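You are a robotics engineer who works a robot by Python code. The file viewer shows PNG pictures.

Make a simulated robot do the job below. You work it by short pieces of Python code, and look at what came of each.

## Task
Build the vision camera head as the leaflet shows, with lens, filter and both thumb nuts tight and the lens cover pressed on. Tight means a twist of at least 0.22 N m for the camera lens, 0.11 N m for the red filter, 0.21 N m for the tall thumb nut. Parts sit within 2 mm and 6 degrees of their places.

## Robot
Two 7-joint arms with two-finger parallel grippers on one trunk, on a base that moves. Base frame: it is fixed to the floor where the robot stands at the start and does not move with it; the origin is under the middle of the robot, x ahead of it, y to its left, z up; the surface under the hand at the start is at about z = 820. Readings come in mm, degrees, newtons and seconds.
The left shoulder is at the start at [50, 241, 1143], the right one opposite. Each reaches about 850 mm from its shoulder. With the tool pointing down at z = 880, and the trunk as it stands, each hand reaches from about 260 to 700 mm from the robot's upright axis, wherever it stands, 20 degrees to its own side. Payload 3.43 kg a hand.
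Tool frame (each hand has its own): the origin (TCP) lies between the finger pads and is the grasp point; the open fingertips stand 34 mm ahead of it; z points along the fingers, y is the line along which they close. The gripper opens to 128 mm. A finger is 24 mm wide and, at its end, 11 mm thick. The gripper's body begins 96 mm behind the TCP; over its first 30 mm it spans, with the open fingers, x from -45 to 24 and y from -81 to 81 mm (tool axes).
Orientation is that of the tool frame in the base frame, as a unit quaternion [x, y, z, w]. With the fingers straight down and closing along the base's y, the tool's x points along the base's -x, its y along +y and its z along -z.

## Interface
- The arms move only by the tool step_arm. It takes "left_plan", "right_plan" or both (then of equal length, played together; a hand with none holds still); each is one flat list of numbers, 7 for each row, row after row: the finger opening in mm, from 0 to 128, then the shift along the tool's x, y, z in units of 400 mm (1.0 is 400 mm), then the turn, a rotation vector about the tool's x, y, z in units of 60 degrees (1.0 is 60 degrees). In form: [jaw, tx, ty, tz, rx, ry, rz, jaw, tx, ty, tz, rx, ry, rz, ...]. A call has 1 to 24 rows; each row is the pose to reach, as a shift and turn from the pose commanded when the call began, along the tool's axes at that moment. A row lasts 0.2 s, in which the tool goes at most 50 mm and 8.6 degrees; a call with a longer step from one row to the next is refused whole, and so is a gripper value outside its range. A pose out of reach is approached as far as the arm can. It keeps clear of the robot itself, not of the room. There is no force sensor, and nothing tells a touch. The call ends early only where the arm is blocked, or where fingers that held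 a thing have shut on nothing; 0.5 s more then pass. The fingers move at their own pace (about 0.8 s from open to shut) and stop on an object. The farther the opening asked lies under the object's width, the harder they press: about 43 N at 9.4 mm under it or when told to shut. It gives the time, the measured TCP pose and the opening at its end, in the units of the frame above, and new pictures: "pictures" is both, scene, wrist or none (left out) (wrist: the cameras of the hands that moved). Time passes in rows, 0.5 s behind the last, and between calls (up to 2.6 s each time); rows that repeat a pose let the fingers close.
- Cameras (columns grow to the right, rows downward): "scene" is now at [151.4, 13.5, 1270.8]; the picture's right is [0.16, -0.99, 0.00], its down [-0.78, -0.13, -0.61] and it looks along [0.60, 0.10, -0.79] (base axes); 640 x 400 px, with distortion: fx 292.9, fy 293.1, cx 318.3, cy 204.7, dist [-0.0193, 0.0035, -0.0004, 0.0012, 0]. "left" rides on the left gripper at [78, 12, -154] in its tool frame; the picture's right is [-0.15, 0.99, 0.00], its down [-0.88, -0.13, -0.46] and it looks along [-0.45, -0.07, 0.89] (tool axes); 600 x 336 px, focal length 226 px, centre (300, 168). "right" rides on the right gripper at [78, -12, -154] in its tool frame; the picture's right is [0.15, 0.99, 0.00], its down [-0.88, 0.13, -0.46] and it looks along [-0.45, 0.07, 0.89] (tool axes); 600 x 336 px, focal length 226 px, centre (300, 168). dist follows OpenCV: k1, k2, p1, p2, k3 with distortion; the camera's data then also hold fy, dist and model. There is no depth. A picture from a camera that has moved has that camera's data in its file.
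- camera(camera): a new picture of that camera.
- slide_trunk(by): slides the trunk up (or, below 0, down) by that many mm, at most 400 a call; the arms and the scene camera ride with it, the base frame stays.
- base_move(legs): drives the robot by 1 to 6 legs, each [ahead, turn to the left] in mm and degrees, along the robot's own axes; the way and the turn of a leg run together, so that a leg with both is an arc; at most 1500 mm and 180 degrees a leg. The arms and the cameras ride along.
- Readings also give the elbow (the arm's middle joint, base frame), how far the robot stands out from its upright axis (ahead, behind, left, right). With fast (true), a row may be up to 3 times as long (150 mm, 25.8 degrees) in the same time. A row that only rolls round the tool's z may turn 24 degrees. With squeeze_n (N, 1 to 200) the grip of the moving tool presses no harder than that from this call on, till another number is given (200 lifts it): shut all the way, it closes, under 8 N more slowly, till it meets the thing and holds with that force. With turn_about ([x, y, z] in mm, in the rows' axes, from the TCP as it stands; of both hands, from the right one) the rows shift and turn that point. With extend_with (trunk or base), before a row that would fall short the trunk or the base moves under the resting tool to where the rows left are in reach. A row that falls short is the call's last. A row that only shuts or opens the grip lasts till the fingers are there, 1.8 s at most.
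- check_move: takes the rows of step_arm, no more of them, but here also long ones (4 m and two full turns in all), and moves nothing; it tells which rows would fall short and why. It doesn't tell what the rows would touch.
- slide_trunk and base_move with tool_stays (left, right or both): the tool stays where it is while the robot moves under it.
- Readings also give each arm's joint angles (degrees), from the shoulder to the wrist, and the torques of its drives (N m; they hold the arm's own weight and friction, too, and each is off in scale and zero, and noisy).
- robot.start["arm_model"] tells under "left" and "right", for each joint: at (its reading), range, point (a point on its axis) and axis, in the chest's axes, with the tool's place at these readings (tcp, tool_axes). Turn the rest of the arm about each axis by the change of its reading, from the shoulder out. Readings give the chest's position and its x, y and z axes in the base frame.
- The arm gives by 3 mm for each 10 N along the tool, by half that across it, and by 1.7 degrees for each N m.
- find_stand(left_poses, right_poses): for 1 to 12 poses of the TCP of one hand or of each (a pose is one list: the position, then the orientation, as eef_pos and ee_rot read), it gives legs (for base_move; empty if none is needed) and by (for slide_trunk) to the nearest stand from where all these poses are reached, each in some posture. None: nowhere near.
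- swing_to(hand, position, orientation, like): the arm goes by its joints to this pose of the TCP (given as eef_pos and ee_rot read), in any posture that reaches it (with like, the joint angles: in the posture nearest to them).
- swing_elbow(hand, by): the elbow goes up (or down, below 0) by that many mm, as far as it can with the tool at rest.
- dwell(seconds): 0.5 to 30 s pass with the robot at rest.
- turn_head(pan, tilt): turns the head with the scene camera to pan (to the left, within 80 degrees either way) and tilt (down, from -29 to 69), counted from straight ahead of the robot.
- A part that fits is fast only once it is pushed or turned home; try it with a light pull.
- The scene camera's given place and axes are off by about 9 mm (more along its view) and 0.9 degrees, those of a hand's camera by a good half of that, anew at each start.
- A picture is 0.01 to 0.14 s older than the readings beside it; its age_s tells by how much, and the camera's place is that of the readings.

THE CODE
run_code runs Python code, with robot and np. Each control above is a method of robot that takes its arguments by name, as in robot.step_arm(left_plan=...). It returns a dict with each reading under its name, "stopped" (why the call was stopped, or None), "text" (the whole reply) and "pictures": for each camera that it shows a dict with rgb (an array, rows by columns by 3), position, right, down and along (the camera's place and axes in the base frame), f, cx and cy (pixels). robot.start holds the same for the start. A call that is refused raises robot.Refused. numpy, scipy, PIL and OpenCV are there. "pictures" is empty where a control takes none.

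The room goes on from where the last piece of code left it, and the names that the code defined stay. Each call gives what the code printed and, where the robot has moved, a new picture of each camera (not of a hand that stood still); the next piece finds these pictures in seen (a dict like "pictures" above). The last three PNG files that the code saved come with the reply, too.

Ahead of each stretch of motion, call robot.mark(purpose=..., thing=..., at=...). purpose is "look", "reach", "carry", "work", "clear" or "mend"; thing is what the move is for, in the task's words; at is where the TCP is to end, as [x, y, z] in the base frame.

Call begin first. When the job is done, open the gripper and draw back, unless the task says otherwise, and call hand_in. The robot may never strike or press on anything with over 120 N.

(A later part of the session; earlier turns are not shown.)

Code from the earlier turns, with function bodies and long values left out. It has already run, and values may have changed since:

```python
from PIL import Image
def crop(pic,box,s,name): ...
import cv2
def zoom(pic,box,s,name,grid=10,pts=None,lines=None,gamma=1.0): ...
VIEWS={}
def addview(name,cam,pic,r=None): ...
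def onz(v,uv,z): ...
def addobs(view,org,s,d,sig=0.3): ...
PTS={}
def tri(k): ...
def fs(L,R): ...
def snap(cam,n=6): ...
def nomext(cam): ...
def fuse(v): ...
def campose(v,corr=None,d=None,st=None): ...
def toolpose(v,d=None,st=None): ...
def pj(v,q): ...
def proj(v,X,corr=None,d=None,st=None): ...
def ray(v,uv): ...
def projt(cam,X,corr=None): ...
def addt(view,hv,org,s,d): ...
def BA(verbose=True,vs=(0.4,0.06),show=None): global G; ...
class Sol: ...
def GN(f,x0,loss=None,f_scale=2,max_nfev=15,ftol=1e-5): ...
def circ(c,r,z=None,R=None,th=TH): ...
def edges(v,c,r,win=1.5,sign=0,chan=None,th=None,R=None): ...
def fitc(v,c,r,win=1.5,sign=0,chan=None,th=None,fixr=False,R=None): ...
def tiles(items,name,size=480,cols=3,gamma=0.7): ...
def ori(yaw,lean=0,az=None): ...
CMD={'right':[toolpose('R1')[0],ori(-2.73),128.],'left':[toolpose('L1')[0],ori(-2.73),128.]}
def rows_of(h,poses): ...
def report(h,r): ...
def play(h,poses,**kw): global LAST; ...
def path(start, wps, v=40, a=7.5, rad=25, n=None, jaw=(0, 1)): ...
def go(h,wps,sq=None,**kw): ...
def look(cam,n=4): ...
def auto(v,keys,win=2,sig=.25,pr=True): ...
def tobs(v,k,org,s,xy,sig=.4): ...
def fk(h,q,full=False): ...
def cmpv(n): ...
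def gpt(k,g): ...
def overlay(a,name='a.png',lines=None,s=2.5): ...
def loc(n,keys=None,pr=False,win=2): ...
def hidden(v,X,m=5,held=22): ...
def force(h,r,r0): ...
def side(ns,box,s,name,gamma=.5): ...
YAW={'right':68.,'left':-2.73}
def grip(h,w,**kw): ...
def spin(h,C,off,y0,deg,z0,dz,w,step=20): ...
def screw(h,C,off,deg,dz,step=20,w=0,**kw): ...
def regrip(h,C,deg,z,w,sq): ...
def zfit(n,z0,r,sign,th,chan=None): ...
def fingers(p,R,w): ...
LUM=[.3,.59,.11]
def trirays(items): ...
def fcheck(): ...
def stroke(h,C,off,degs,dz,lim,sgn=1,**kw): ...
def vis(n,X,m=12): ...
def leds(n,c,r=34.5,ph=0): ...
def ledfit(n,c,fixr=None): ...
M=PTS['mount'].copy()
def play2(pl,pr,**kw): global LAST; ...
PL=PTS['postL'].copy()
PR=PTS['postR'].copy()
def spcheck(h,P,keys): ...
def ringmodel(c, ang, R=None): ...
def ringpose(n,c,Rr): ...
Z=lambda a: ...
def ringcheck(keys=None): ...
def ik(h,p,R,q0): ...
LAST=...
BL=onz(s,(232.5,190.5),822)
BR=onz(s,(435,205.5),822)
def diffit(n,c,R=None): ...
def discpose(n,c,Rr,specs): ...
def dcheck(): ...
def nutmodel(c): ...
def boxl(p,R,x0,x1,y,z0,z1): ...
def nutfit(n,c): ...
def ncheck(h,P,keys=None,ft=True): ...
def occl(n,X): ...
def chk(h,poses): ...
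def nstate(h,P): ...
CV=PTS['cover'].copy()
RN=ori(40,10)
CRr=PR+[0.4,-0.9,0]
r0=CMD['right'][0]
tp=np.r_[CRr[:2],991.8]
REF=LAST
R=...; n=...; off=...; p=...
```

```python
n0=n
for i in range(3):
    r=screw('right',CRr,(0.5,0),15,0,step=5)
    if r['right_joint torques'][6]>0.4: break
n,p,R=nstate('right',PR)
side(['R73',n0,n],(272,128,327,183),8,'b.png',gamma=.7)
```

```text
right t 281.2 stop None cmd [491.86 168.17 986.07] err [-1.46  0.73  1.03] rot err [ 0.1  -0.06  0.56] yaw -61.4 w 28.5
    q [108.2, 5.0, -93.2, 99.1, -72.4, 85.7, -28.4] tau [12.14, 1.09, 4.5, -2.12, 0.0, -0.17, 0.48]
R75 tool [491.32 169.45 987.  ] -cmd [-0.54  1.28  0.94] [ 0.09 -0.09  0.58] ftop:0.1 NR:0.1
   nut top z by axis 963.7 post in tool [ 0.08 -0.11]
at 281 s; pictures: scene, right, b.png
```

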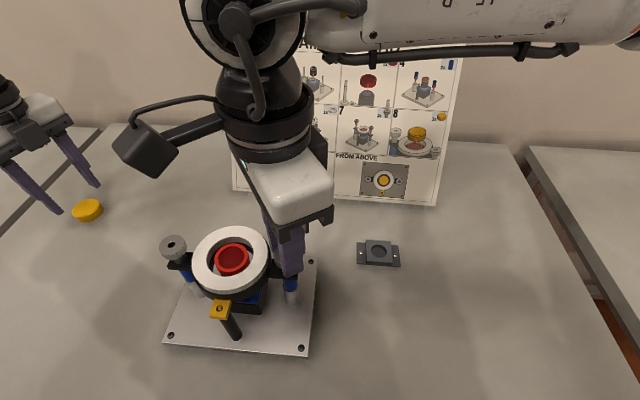

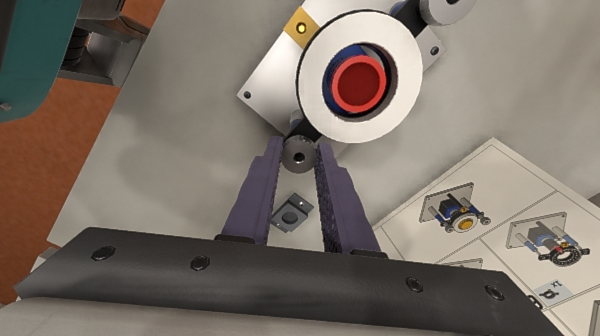

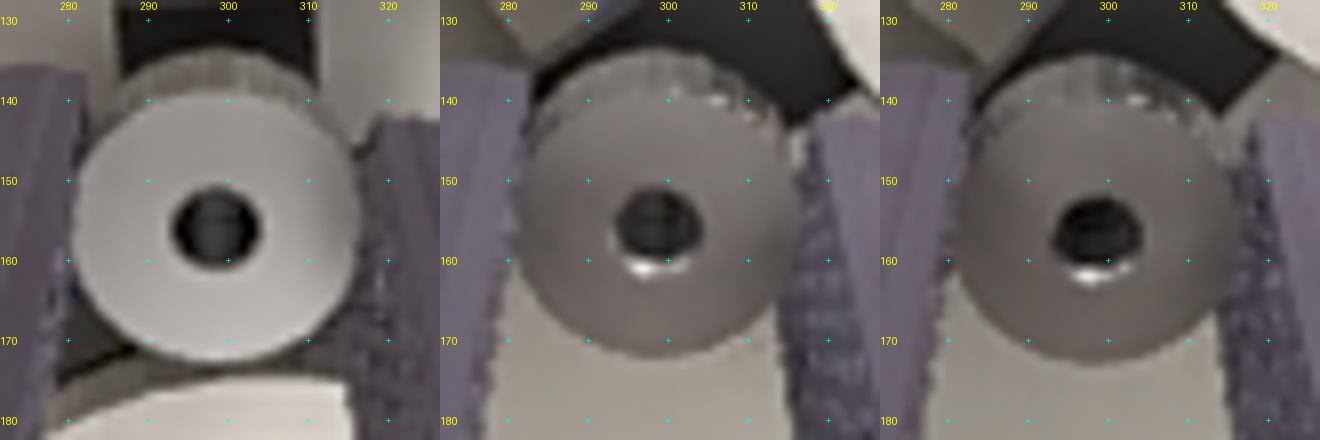

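```python
YL=[.5,.3,-.8]
b=look('left'); p,R=loc(b,[]); y=YAW['left']
def cvfit(n,c,y,R=None):
    f1=fitc(n,c,24.1,3,-1,YL,th=y+np.arange(-75,76,3),R=R); f1f=fitc(n,c,24.1,3,-1,YL,th=y+np.arange(-75,76,3),fixr=True,R=R)
    f2=fitc(n,f1f[0]-[0,0,15.8],24.1,2,-1,YL,th=y+180+np.arange(-60,61,3),fixr=True,R=R); print('   cover',n,f1,f1f[0],f2[0]); return f1f[0],f2[0]
ct,cb_=cvfit(b,CV,y); CV2=np.r_[(ct[:2]+cb_[:2])/2,CV[2]]; print(CV2-p)
r0=CMD['right'][0]; yr=YAW['right']
robot.mark(purpose="clear", thing="right thumb nut", at=[505,40,1015])
play('right',[(r0+[0,0,.8],ori(yr),46)]*2)
robot.mark(purpose="reach", thing="lens cover", at=[CV2[0],CV2[1],863])
tl=CMD['left'][0]+np.r_[(CV2-p)[:2]*[.9,.75],873-p[2]]
pr_=path(CMD['right'],[((r0[0],r0[1],1020),ori(yr+6),46),((505,40,1015),ori(0),46)],rad=14)
play2(path(CMD['left'],[(tl,ori(y),64)],n=len(pr_)),pr_); YAW['right']=0.
b=look('left'); p,R=loc(b,[]); ct,cb_=cvfit(b,CV2,y); CV2=np.r_[(ct[:2]+cb_[:2])/2,CV[2]]; print(CV2-p)
a=look('right'); loc(a,['NR','FR','ftop']); s=look('scene'); loc(s,['NL','NR','FR'])
L=[circ(CV2,24.1),circ(CV2,24.1,820)]
tiles([(b,CV2,40,L),('L44',CV2,40,L),(s,CV2,40,L)]+[(v,M+[0,0,50],100,nutmodel(np.r_[PL[:2],964])+nutmodel(np.r_[PR[:2],964])) for v in (a,s)],'a.png',gamma=1)
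```

```text
L47 tool [666.52 585.79 899.67] -cmd [-0.36 -3.19 -0.33] [-0.06 -0.15 -0.02] 
   cover L47 (array([667.47, 587.75, 835.92]), np.float64(24.1), 0.1, 51) [667.48 587.76 835.92] [665.23 586.71 820.12]
[ -0.17   1.44 -63.75]
right t 281.9 stop None cmd [491.86 168.17 986.87] err [-1.06  0.63  0.13] rot err [ 0.1  -0.06 -0.1 ] yaw -62.1 w 45.7
    q [108.2, 5.0, -93.2, 99.1, -72.3, 85.7, -27.9] tau [12.71, 1.26, 5.94, -2.21, 0.07, 0.05, 0.05]
left t 284.4 stop None cmd [666.73 590.06 873.33] err [ 0.27  0.74 -1.23] rot err [ 0.06 -0.1  -0.09] yaw -116.1 w 64.4
    q [79.3, 63.5, -80.4, 73.2, 85.5, -88.5, -103.9] tau [9.87, 0.68, 6.76, 0.38, 0.02, 0.12, 0.07]
right t 284.4 stop None cmd [ 505.   40. 1015.] err [-2.1  0.9  1.5] rot err [ 0.   -0.11  0.  ] yaw -0.0 w 45.7
    q [104.2, 28.5, -84.9, 112.3, -73.9, 95.9, -97.6] tau [11.94, 0.6, 5.88, -1.58, 0.03, -0.07, 0.03]
L48 tool [666.85 590.97 872.76] -cmd [ 0.12  0.91 -0.57] [ 0.   -0.1  -0.02] 
   cover L48 (array([667.86, 590.41, 835.92]), np.float64(24.26), 0.1, 51) [667.75 590.23 835.92] [668.13 590.19 820.12]
[  1.09  -0.77 -36.83]
R76 tool [ 502.91   41.44 1015.84] -cmd [-2.09  1.44  0.84] [ 0.04 -0.05 -0.05] NR:0.2 FR:0.1 ftop:0.0
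S29 [-0.03 -0.14 -0.    0.01  0.    0.01] NL:0.1 NR:0.0 FR:0.1
at 284 s; pictures: scene, right, left, a.png
```

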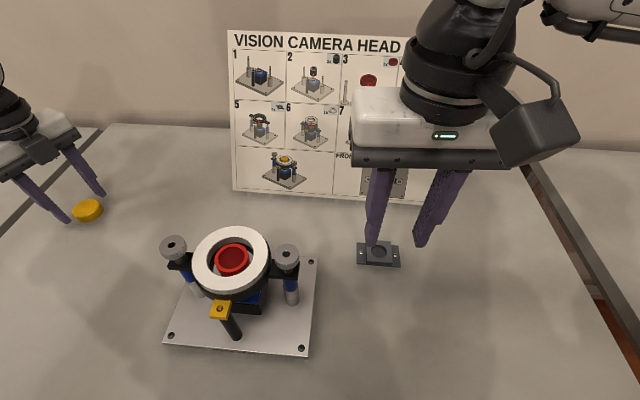

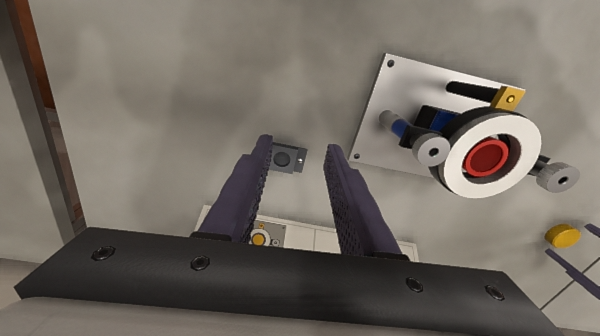

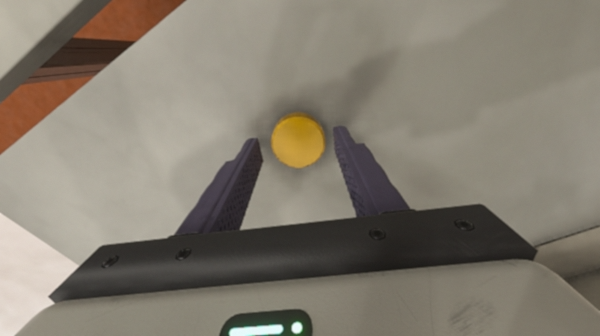

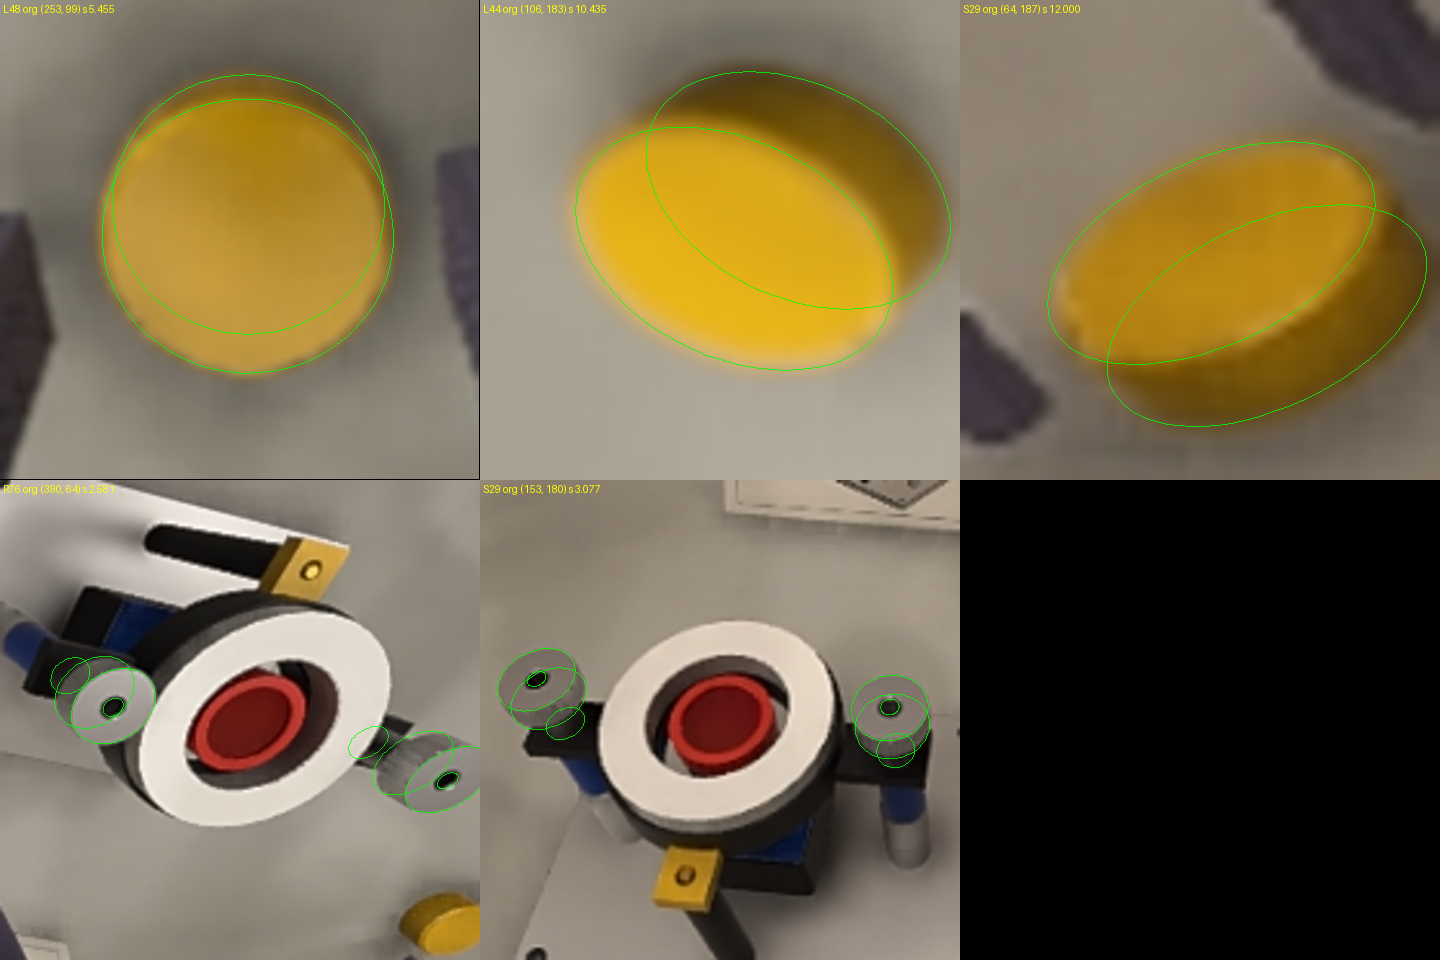

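```python
TLt=np.array([885.85,301.4,1083.54]); eu=(BR-BL)/np.linalg.norm(BR-BL); ev=(TLt-BL)/np.linalg.norm(TLt-BL)
def rect(n,u0,u1,v0,v1,s):
    U,V=np.meshgrid(np.arange(u0,u1,1/s),np.arange(v1,v0,-1/s)); uv=proj(n,BL+U[...,None]*eu+V[...,None]*ev).astype(np.float32)
    return np.clip(cv2.remap(np.asarray(VIEWS[n]['rgb'],np.float32),uv[...,0],uv[...,1],cv2.INTER_CUBIC),0,255).astype(np.uint8)
Image.fromarray(np.hstack([rect(n,75,145,40,110,10) for n in ('R5','R26')])).save('a.png')
Image.fromarray(np.hstack([rect(n,310,420,100,210,6.5) for n in ('R56','S6')])).save('b.png')
```

```text
at 284 s; pictures: a.png, b.png
```

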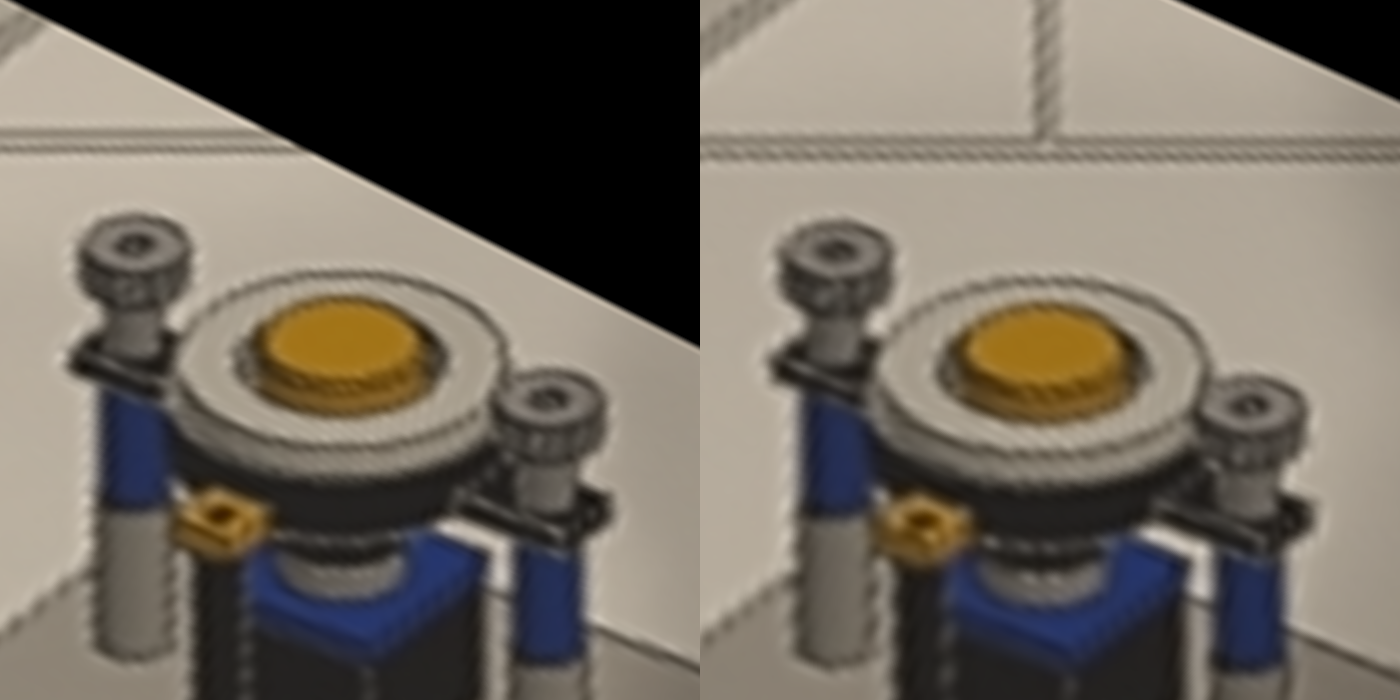

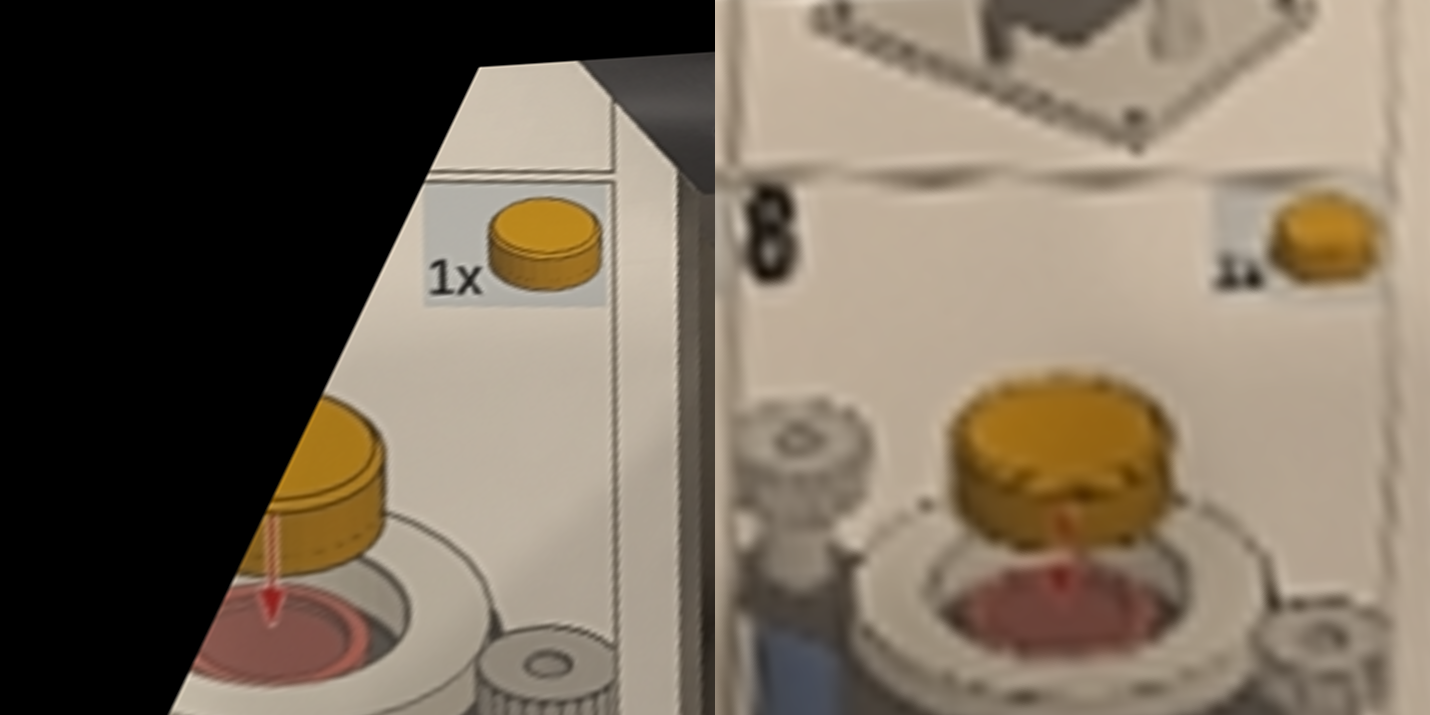

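```python
y=YAW['left']; tl=CMD['left'][0]+[0.8,-0.6,-8.6]
go('left',[(tl,ori(y),58)],n=3)
b=look('left'); p,R=loc(b,[]); ct,cb_=cvfit(b,CV2,y); e=(ct+cb_)/2-p; print(e,'tip z',p[2]-34)
tl=tl+[e[0]*.6,e[1]*.6,(864.2-p[2])*.7]
play('left',[(tl,ori(y),55),(tl,ori(y),0)],squeeze_n=25)
b=look('left'); p,R=loc(b,[]); ct,cb_=cvfit(b,CV2,y); print('tip z',p[2]-34)
cc=np.r_[(ct[:2]+cb_[:2])/2,835.9]; CT=R.T@(cc-p); CRT=R.T.copy(); CG=b; CT_top=R.T@(ct-p); CT_bot=R.T@(cb_-p); print(CT,CT_top,CT_bot)
tiles([(b,cc,40,[circ(cc,24.1),circ(cc,24.1,820)])],'a.png',size=700,gamma=1)
```

```text
left t 285.3 stop None cmd [667.53 589.46 864.73] err [-0.33 -0.06 -2.23] rot err [ 0.06 -0.1  -0.09] yaw -116.1 w 58.3
    q [78.3, 63.1, -80.5, 72.5, 85.3, -87.4, -104.1] tau [10.13, 0.74, 6.71, 0.29, -0.08, 0.1, 0.09]
L49 tool [667.37 589.56 864.12] -cmd [-0.16  0.1  -0.6 ] [-0.   -0.08 -0.01] 
   cover L49 (array([667.04, 588.05, 835.92]), np.float64(24.08), 0.09, 51) [667.06 588.09 835.92] [667.3  588.5  820.12]
[ -0.2   -1.27 -36.1 ] tip z 830.1224843206215
left t 286.6 stop None cmd [667.41 588.7  864.78] err [-0.31  0.4  -0.08] rot err [ 0.06 -0.1   0.01] yaw -116.0 w 47.1
    q [78.3, 63.1, -80.5, 72.7, 85.3, -87.4, -103.9] tau [10.28, 0.96, 6.78, 0.22, 0.03, 0.06, 0.07]
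L50 tool [667.02 588.68 864.8 ] -cmd [-0.39 -0.02  0.02] [ 0.01 -0.12 -0.02] 
   cover L50 (array([666.29, 587.65, 835.92]), np.float64(23.86), 0.1, 51) [666.44 587.9  835.92] [667.03 588.38 820.12]
tip z 830.8014127026995
[-0.64 -0.07 28.9 ] [-0.98 -0.23 28.88] [-0.31  0.06 44.68]
at 287 s; pictures: scene, left, a.png
```

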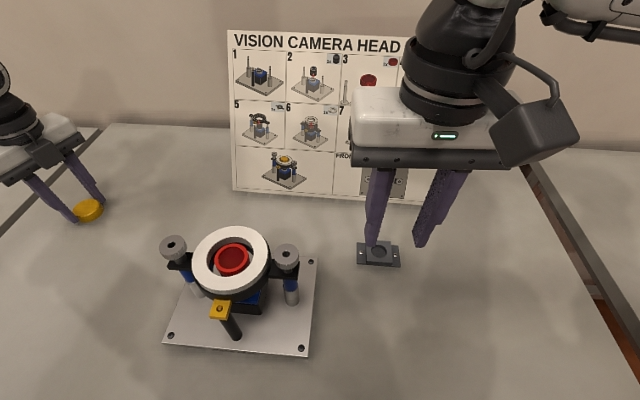

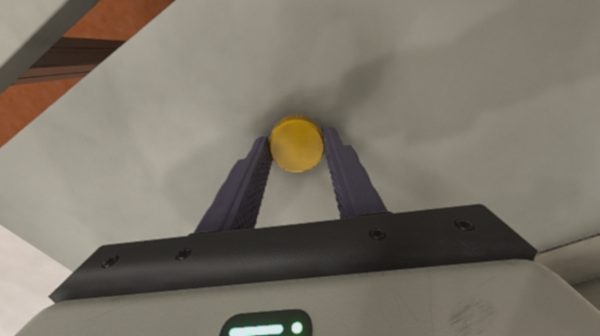

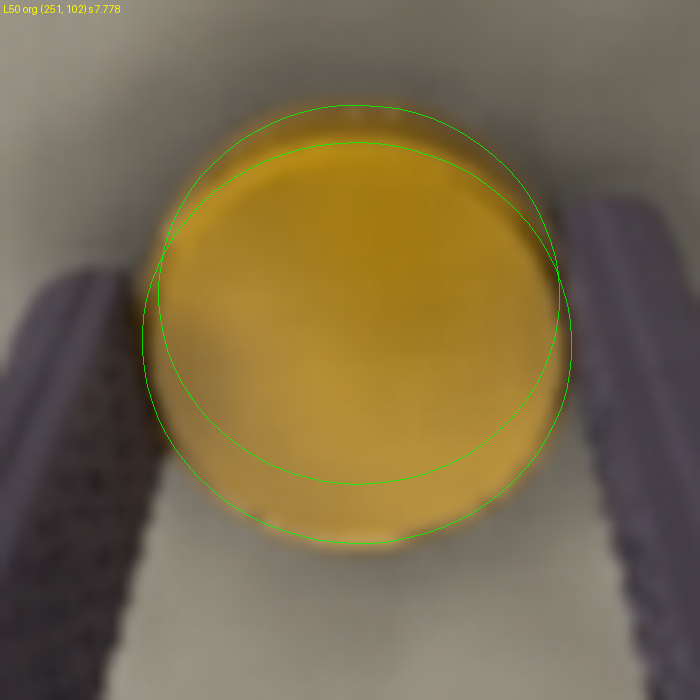

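```python
YC=-94.; tl=np.r_[M[:2],944.8+7+15.8]-ori(YC)@CT+[-0.5,0.6,0]; l0=CMD['left'][0]
wl=[(l0+[0,0,30],ori(y),0),((600,450,1030),ori(-106),0),((tl[0],tl[1],1034),ori(YC),0),(tl,ori(YC),0)]
assert 'every row' in chk('left',wl+[(tl-[0,0,25],ori(YC),0)])['text']
robot.mark(purpose="carry", thing="lens cover", at=[tl[0],tl[1],985])
go('left',wl,v=34,rad=22); YAW['left']=YC
def ccheck():
    n=look('left'); p,R=loc(n,[k for k in ('NL','NR','FL','FR') if vis(n,PTS[k],7) and not occl(n,PTS[k])]); c=p+R@CT; ct,cb=cvfit(n,c,YC); bot=c-15.8*(R@CRT)[:,2]
    print('   in tool top',R.T@(ct-p)-CT_top,'bot',R.T@(cb-p)-CT_bot,'bottom-filter',bot-PTS['ftop'],'tip z %.1f'%(p[2]-34)); return n,c,bot
b,c,bot=ccheck()
a=look('right'); loc(a,['NR','FR']); s=look('scene'); loc(s,['NL','NR','FR'])
L=[circ(c,24.1),circ(bot,24.1),circ(PTS['ftop'],21)]
tiles([(v,bot,60,l) for l in ([],L) for v in (b,a,s)],'b.png',gamma=.9)
print(fitc(b,np.r_[PL[:2],964],4.3,3,1,LUM)[0]-PL)
```

```text
every row is in reach
left t 290.2 stop None cmd [495.99 242.49 996.5 ] err [ 1.71 -2.19 -0.4 ] rot err [ 0.24 -0.09 -0.13] yaw -94.1 w 47.1
    q [99.5, 38.1, -82.6, 120.8, 103.3, -97.6, -7.2] tau [9.65, -0.96, 6.59, -2.03, -0.05, 0.05, 0.05]
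L51 tool [497.74 240.98 996.46] -cmd [ 1.75 -1.51 -0.04] [ 0.25 -0.05 -0.14] NL:0.1 FL:0.1
   cover L51 (array([497.95, 240.2 , 967.55]), np.float64(23.11), 0.11, 49) [498.23 241.3  967.55] [497.9  241.72 951.75]
   in tool top [1.21 0.67 0.03] bot [0.87 0.02 0.03] bottom-filter [ 1.26 -0.73  6.95] tip z 962.5
R77 tool [ 502.89   41.55 1015.61] -cmd [-2.11  1.55  0.61] [ 0.07  0.02 -0.16] NR:0.1 FR:0.1
S30 [-0.02 -0.14 -0.01  0.01 -0.    0.01] NL:0.1 NR:0.0 FR:0.1
[ 0.15 -0.29 18.42]
at 290 s; pictures: scene, left, b.png
```

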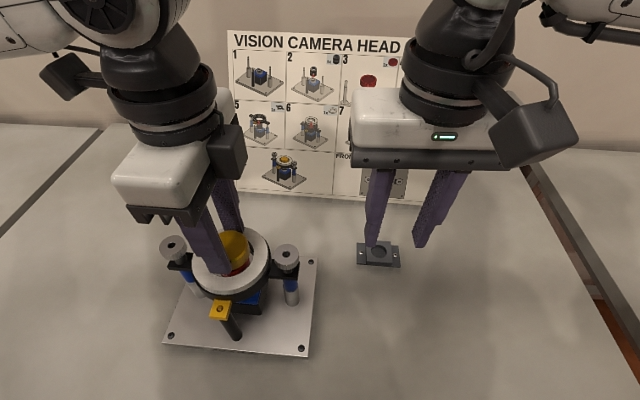

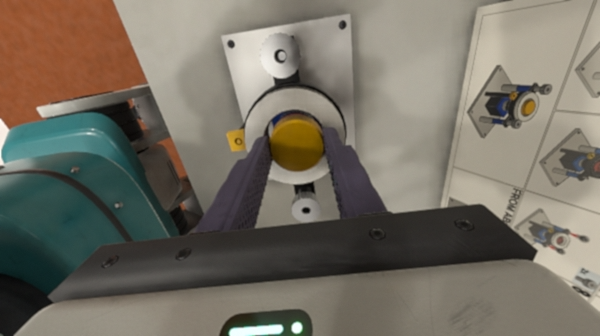

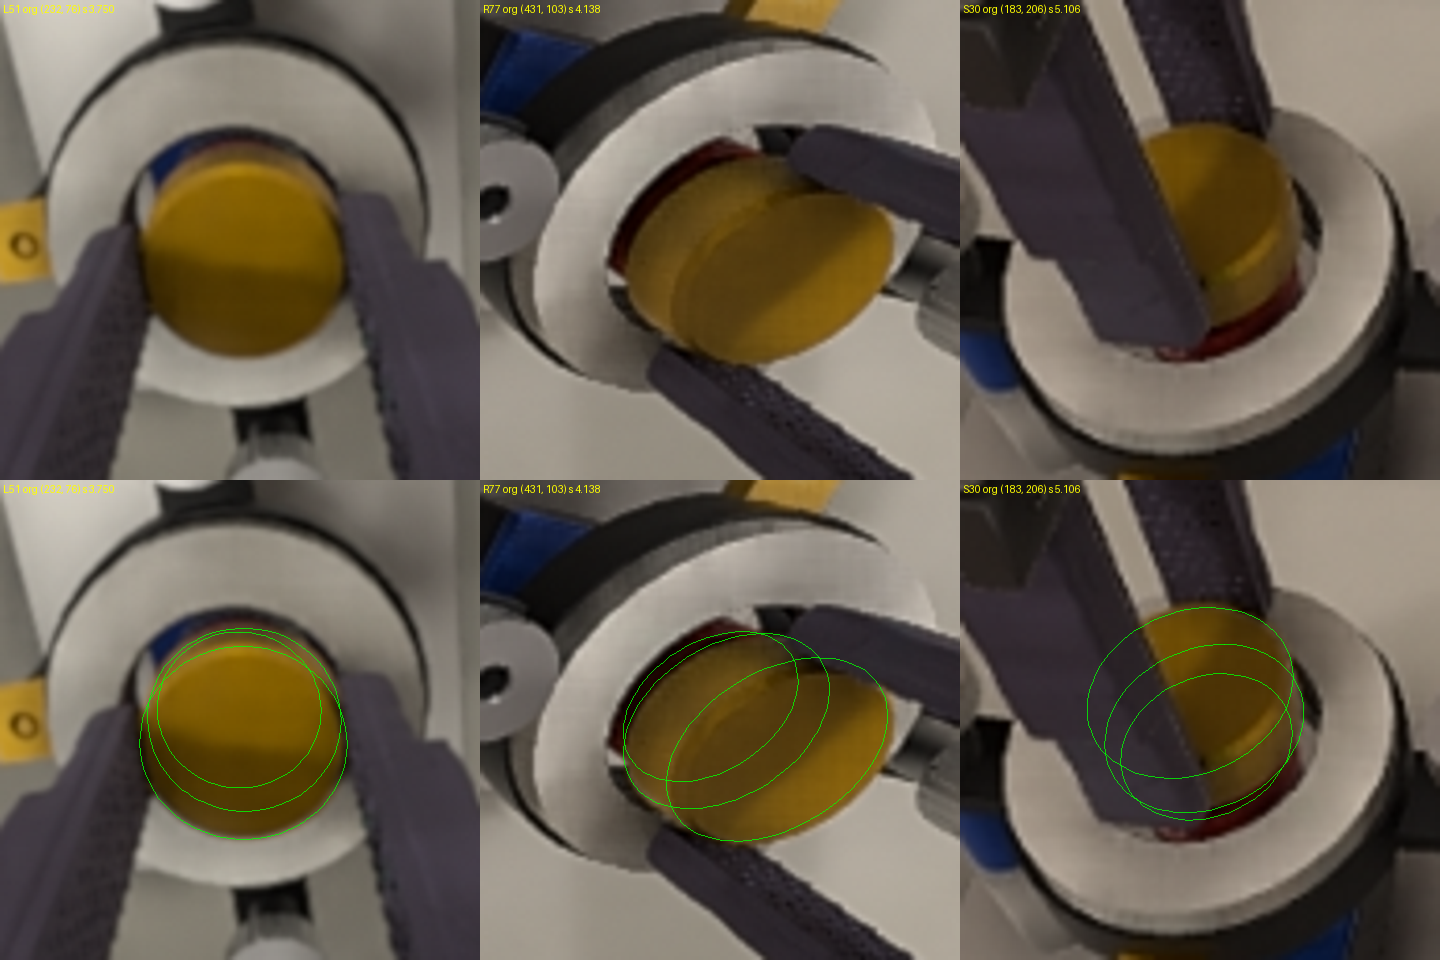

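```python
CT=CT+[0.35,0.05,0]
go('left',[(CMD['left'][0]+[-0.9,0.2,-5.3],ori(YC),0)],n=3); REF=LAST
b,c,bot=ccheck(); e=bot-PTS['ftop']
if np.hypot(*e[:2])>0.9:
    go('left',[(CMD['left'][0]+[-e[0]*.6,-e[1]*.6,0],ori(YC),0)],n=2); REF=LAST; b,c,bot=ccheck(); e=bot-PTS['ftop']
assert np.hypot(*e[:2])<1.0
go('left',[(CMD['left'][0]+[-e[0]*.6,-e[1]*.6,-e[2]-5.5],ori(YC),0)],v=2,sq=200); force('left',LAST,REF)
b,c,bot=ccheck()
a=look('right'); loc(a,['NR','FR']); s=look('scene'); loc(s,['NL','NR','FR'])
L=[circ(c,24.1),circ(bot,24.1)]
tiles([(v,bot,60,l) for l in ([],L) for v in (b,a,s)],'b.png',gamma=.9)
```

```text
left t 291.1 stop None cmd [495.09 242.69 991.2 ] err [ 0.21  0.21 -1.6 ] rot err [ 0.16 -0.17 -0.13] yaw -94.1 w 47.1
    q [98.9, 38.6, -82.9, 121.9, 102.6, -97.2, -6.8] tau [9.47, -0.63, 6.22, -1.85, 0.0, 0.05, 0.08]
L52 tool [494.94 243.04 990.43] -cmd [-0.16  0.35 -0.77] [ 0.18 -0.09 -0.12] NL:0.1 FL:0.1
   cover L52 (array([495.72, 243.51, 961.53]), np.float64(24.58), 0.09, 43) [495.64 242.96 961.53] [495.34 242.91 945.73]
   in tool top [0.86 0.9  0.03] bot [0.06 0.29 0.02] bottom-filter [-1.44  1.63  0.93] tip z 956.4
left t 291.8 stop None cmd [495.96 241.71 991.2 ] err [ 0.64  0.89 -1.1 ] rot err [ 0.16 -0.01 -0.13] yaw -94.1 w 47.1
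    q [98.8, 38.4, -82.9, 121.6, 102.5, -97.2, -6.9] tau [9.6, -1.33, 6.37, -2.15, -0.02, 0.02, 0.09]
L53 tool [496.32 242.05 990.53] -cmd [ 0.37  0.34 -0.67] [ 0.24  0.05 -0.14] NL:0.0 FL:0.0
   cover L53 (array([497.03, 243.17, 961.63]), np.float64(25.04), 0.1, 44) [496.83 242.11 961.63] [496.58 242.04 945.83]
   in tool top [0.97 0.77 0.03] bot [0.14 0.25 0.02] bottom-filter [-0.16  0.68  1.03] tip z 956.5
left t 293.2 stop None cmd [496.05 241.31 984.67] err [-0.65 -0.31 -0.27] rot err [ 0.16 -0.17 -0.13] yaw -94.1 w 46.7
    q [98.3, 38.3, -83.3, 121.9, 101.7, -96.7, -6.7] tau [9.85, -0.71, 6.36, -1.39, 0.08, 0.05, 0.08]
    F on tool (chest axes) [ 0.64  0.03 -0.17] dtau [ 0.25  0.62 -0.01  0.76  0.1   0.03 -0.01]
L54 tool [495.72 241.03 985.04] -cmd [-0.33 -0.28  0.37] [ 0.21 -0.11 -0.16] NL:0.1 FL:0.0
   cover L54 (array([495.55, 239.72, 956.14]), np.float64(22.93), 0.13, 44) [496.47 240.62 956.14] [496.06 240.77 940.34]
   in tool top [0.52 0.96 0.03] bot [-0.1   0.22  0.02] bottom-filter [-0.64 -0.37 -4.46] tip z 951.0
R78 tool [ 502.95   41.53 1015.73] -cmd [-2.05  1.53  0.73] [ 0.08  0.01 -0.16] NR:0.1 FR:0.1
S31 [ 0.01 -0.14 -0.04  0.01 -0.    0.01] NL:0.1 NR:0.0 FR:0.1
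at 293 s; pictures: scene, left, b.png
```

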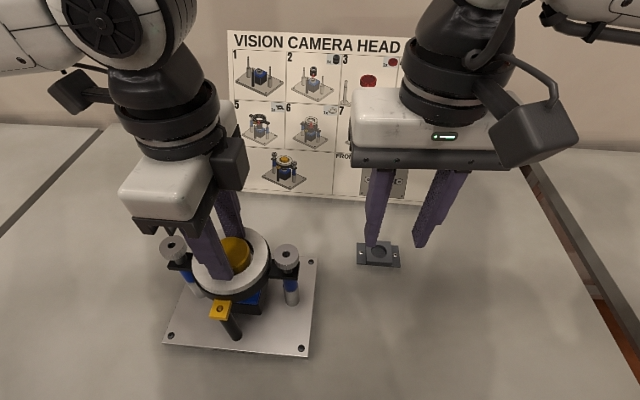

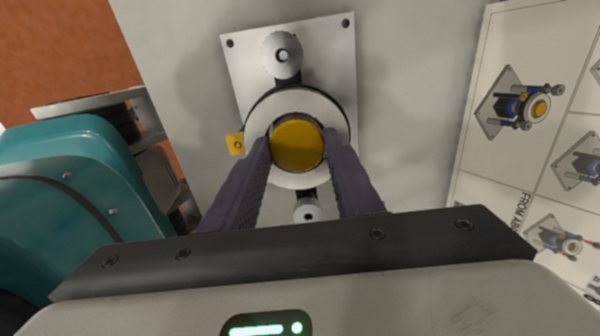

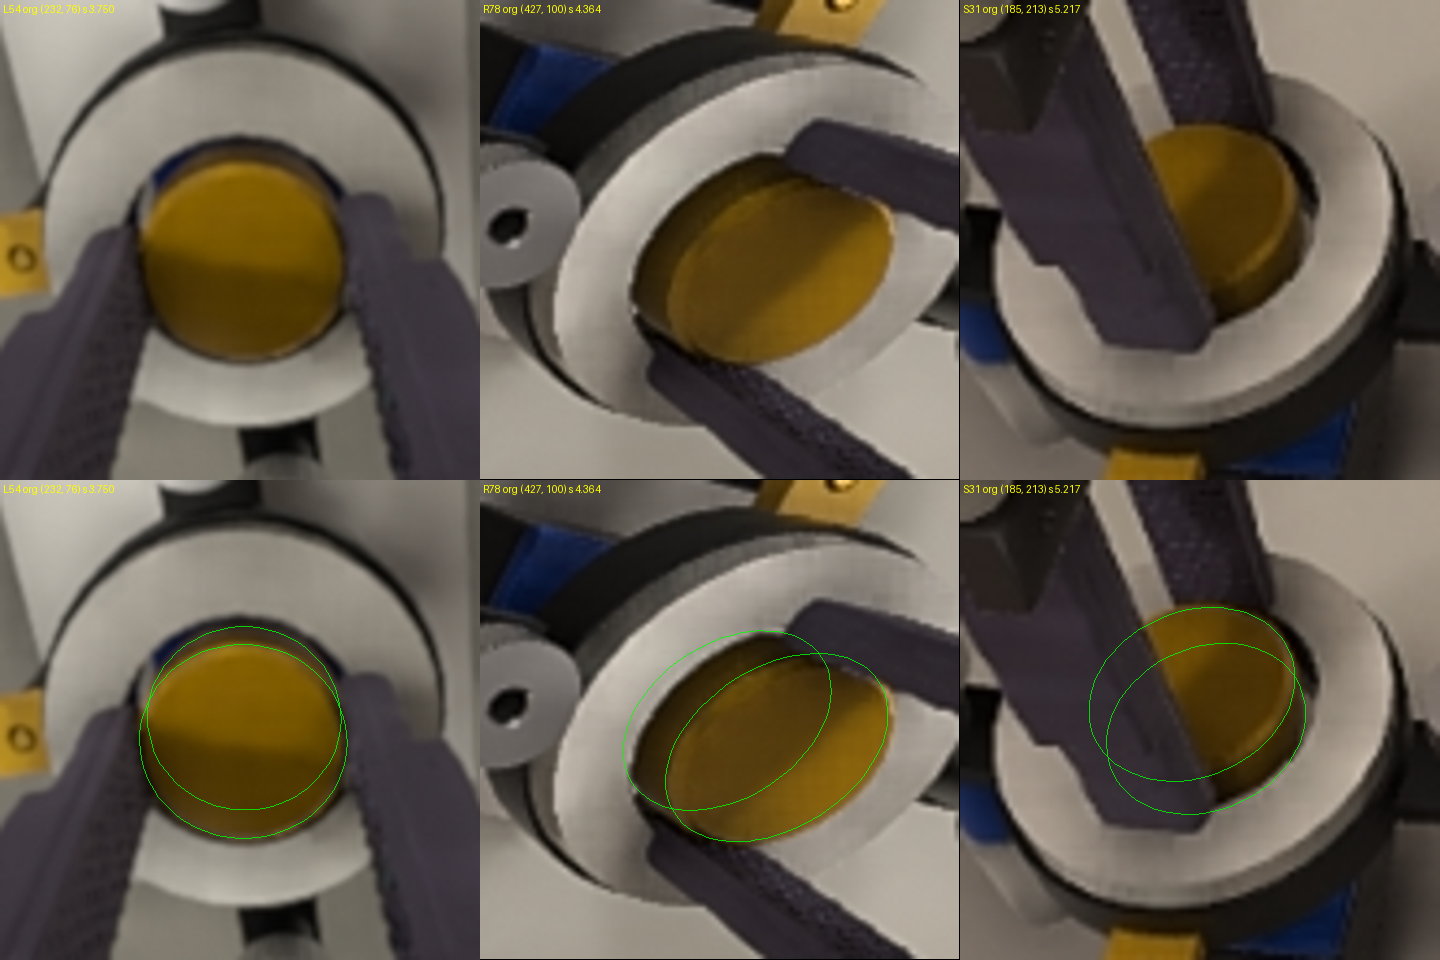

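```python
l0=CMD['left'][0]+[0.3,0.2,-0.4]; RC_=ori(YC)
play('left',[(l0,RC_,0),(l0,RC_,58),(l0+[0,0,7],RC_,58),(l0+[0,0,14],RC_,58)])
def cvz():
    a=look('right'); loc(a,['NR','FR']); z=zfit(a,956,24.1,-1,np.arange(35,100,3),YL); z2=zfit(a,956,24.1,1,np.arange(35,100,3),[0,0,1]); print('   cover edge z',z,z2); return a
a0=cvz()
robot.mark(purpose="work", thing="lens cover", at=[M[0],M[1],990])
play('left',[(l0+[0,0,14],RC_,13),(l0+[0,0,11],RC_,13),(np.r_[l0[:2],992.5],RC_,13)]); REF=LAST
for z in (987.5,982.5,978):
    go('left',[(np.r_[l0[:2],z],RC_,13)],n=3); force('left',LAST,REF)
    b=look('left'); p,R=loc(b,['NL','FL']); print('   tip z %.1f'%(p[2]-34)); a=cvz()
side([a0,a],(440,115,540,200),7,'b.png',gamma=.8)
```

```text
left t 294.5 stop None cmd [496.35 241.51 998.27] err [ 0.55 -0.31  0.63] rot err [ 0.16 -0.01 -0.13] yaw -94.1 w 57.9
    q [99.5, 38.1, -82.0, 121.0, 103.5, -98.0, -6.9] tau [9.58, -1.29, 6.32, -2.24, 0.04, -0.06, 0.05]
R79 tool [ 502.84   41.49 1015.71] -cmd [-2.16  1.49  0.71] [ 0.08  0.02 -0.21] NR:0.0 FR:0.1
   cover edge z 957.52 957.89
left t 296.4 stop None cmd [496.35 241.51 992.5 ] err [-0.65 -0.71  1.  ] rot err [ 0.16 -0.01 -0.13] yaw -94.1 w 13.0
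    q [98.8, 37.9, -82.4, 121.2, 102.7, -97.6, -6.8] tau [9.42, -1.5, 5.88, -2.16, 0.02, 0.17, 0.1]
left t 297.1 stop None cmd [496.35 241.51 987.5 ] err [-0.15 -1.51  4.9 ] rot err [ 0.    0.   -0.05] yaw -94.1 w 13.2
    q [98.6, 38.1, -82.5, 121.3, 102.5, -97.5, -6.8] tau [6.58, -0.95, 3.85, -0.89, -0.22, 0.4, 0.07]
    F on tool (chest axes) [-0.72  0.77  8.97] dtau [-2.84  0.55 -2.03  1.27 -0.24  0.23 -0.03]
L55 tool [496.72 240.62 992.37] -cmd [ 0.36 -0.89  4.87] [ 0.11 -0.08 -0.07] NL:0.2 FL:0.1
   tip z 958.4
R80 tool [ 502.44   41.58 1015.92] -cmd [-2.56  1.58  0.92] [ 0.08 -0.06 -0.15] NR:0.0 FR:0.1
   cover edge z 956.52 956.91
left t 297.9 stop None cmd [496.35 241.51 982.5 ] err [-0.25 -1.41  9.9 ] rot err [-0.01 -0.32 -0.21] yaw -94.2 w 13.2
    q [98.5, 38.2, -82.4, 121.4, 102.3, -97.4, -7.0] tau [3.64, -1.02, 0.5, -0.38, -0.36, 0.24, 0.05]
    F on tool (chest axes) [-1.33  0.04 20.25] dtau [-5.78  0.48 -5.38  1.78 -0.38  0.07 -0.05]
L56 tool [496.31 240.59 992.58] -cmd [-0.05 -0.92 10.08] [-0.01 -0.28 -0.15] NL:0.1 FL:0.1
   tip z 958.6
R81 tool [ 502.51   41.23 1015.93] -cmd [-2.49  1.23  0.93] [ 0.09 -0.07 -0.16] NR:0.1 FR:0.1
   cover edge z 956.39 956.8
left t 298.8 stop None cmd [496.35 241.51 978.  ] err [-0.25 -1.51 14.3 ] rot err [ 0.07 -0.25 -0.13] yaw -94.1 w 13.2
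    q [98.4, 38.1, -82.4, 121.3, 102.2, -97.5, -6.9] tau [1.11, -2.48, -2.24, 1.14, 0.12, 0.94, 0.15]
    F on tool (chest axes) [ 0.58  3.1  30.41] dtau [-8.31 -0.98 -8.12  3.3   0.1   0.77  0.05]
L57 tool [496.16 240.51 992.51] -cmd [-0.2  -1.   14.51] [ 0.1  -0.34 -0.11] NL:0.1 FL:0.1
   tip z 958.5
R82 tool [ 502.04   41.03 1016.  ] -cmd [-2.96  1.03  1.  ] [ 0.17 -0.1  -0.13] NR:0.1 FR:0.0
   cover edge z 956.25 956.65
at 299 s; pictures: scene, left, b.png
```

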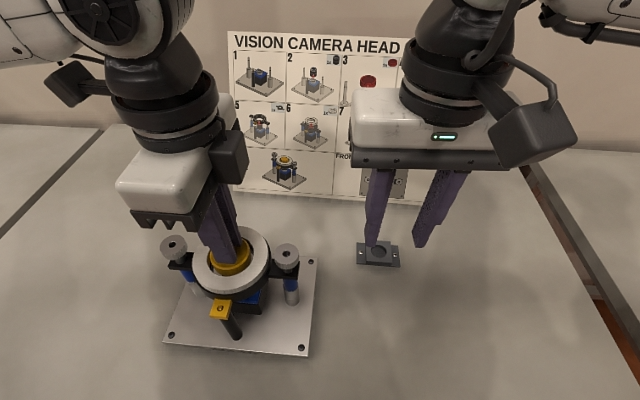

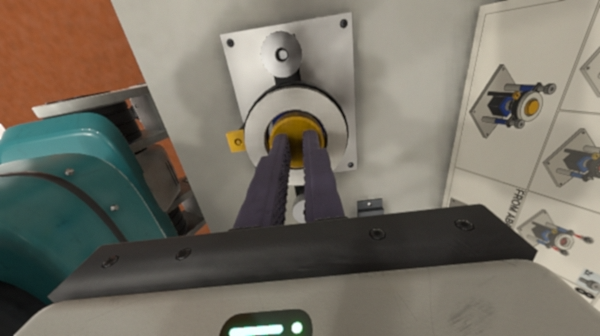

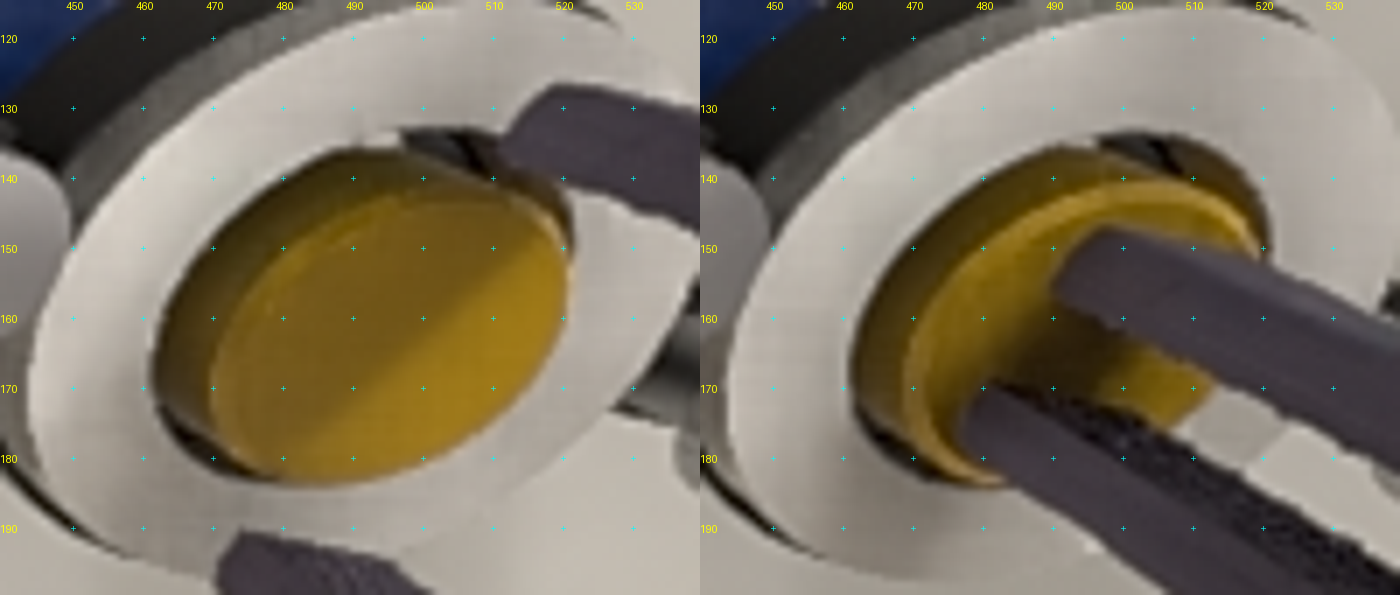

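```python
cen=BL+109*eu+76*ev; sc=[]
for n,v in VIEWS.items():
    if v['cam']=='right' and all(vis(n,cen+du*eu+dv*ev,3) for du in (-30,30) for dv in (-20,16)):
        A=np.array([proj(n,cen+eu)-proj(n,cen),proj(n,cen+ev)-proj(n,cen)]); sc.append((np.linalg.svd(A)[1][1].round(2),n))
sc.sort(reverse=True); print(sc[:14])
ims=[rect(n,75,145,50,100,10).astype(np.float32) for _,n in sc[:14]]; ref=cv2.cvtColor(ims[0],cv2.COLOR_RGB2GRAY); acc=[]
for im in ims:
    try:
        W=np.eye(2,3,dtype=np.float32); cc_,W=cv2.findTransformECC(ref,cv2.cvtColor(im,cv2.COLOR_RGB2GRAY),W,cv2.MOTION_AFFINE,(3,200,1e-6),None,15)
        if cc_>.97: acc.append(cv2.warpAffine(im,W,ref.shape[::-1],flags=cv2.INTER_CUBIC+cv2.WARP_INVERSE_MAP))
    except Exception as e: pass
LE=np.mean(acc,0); print(len(acc)); zoom(LE,(0,50,700,500),2.2,'a.png',grid=50)
```

```text
[(np.float64(0.94), 'R33'), (np.float64(0.94), 'R31'), (np.float64(0.93), 'R72'), (np.float64(0.93), 'R68'), (np.float64(0.93), 'R4'), (np.float64(0.93), 'R28'), (np.float64(0.92), 'R70'), (np.float64(0.92), 'R27'), (np.float64(0.91), 'R26'), (np.float64(0.76), 'R73'), (np.float64(0.76), 'R71'), (np.float64(0.76), 'R69'), (np.float64(0.76), 'R67'), (np.float64(0.75), 'R65')]
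3
at 299 s; pictures: a.png
```

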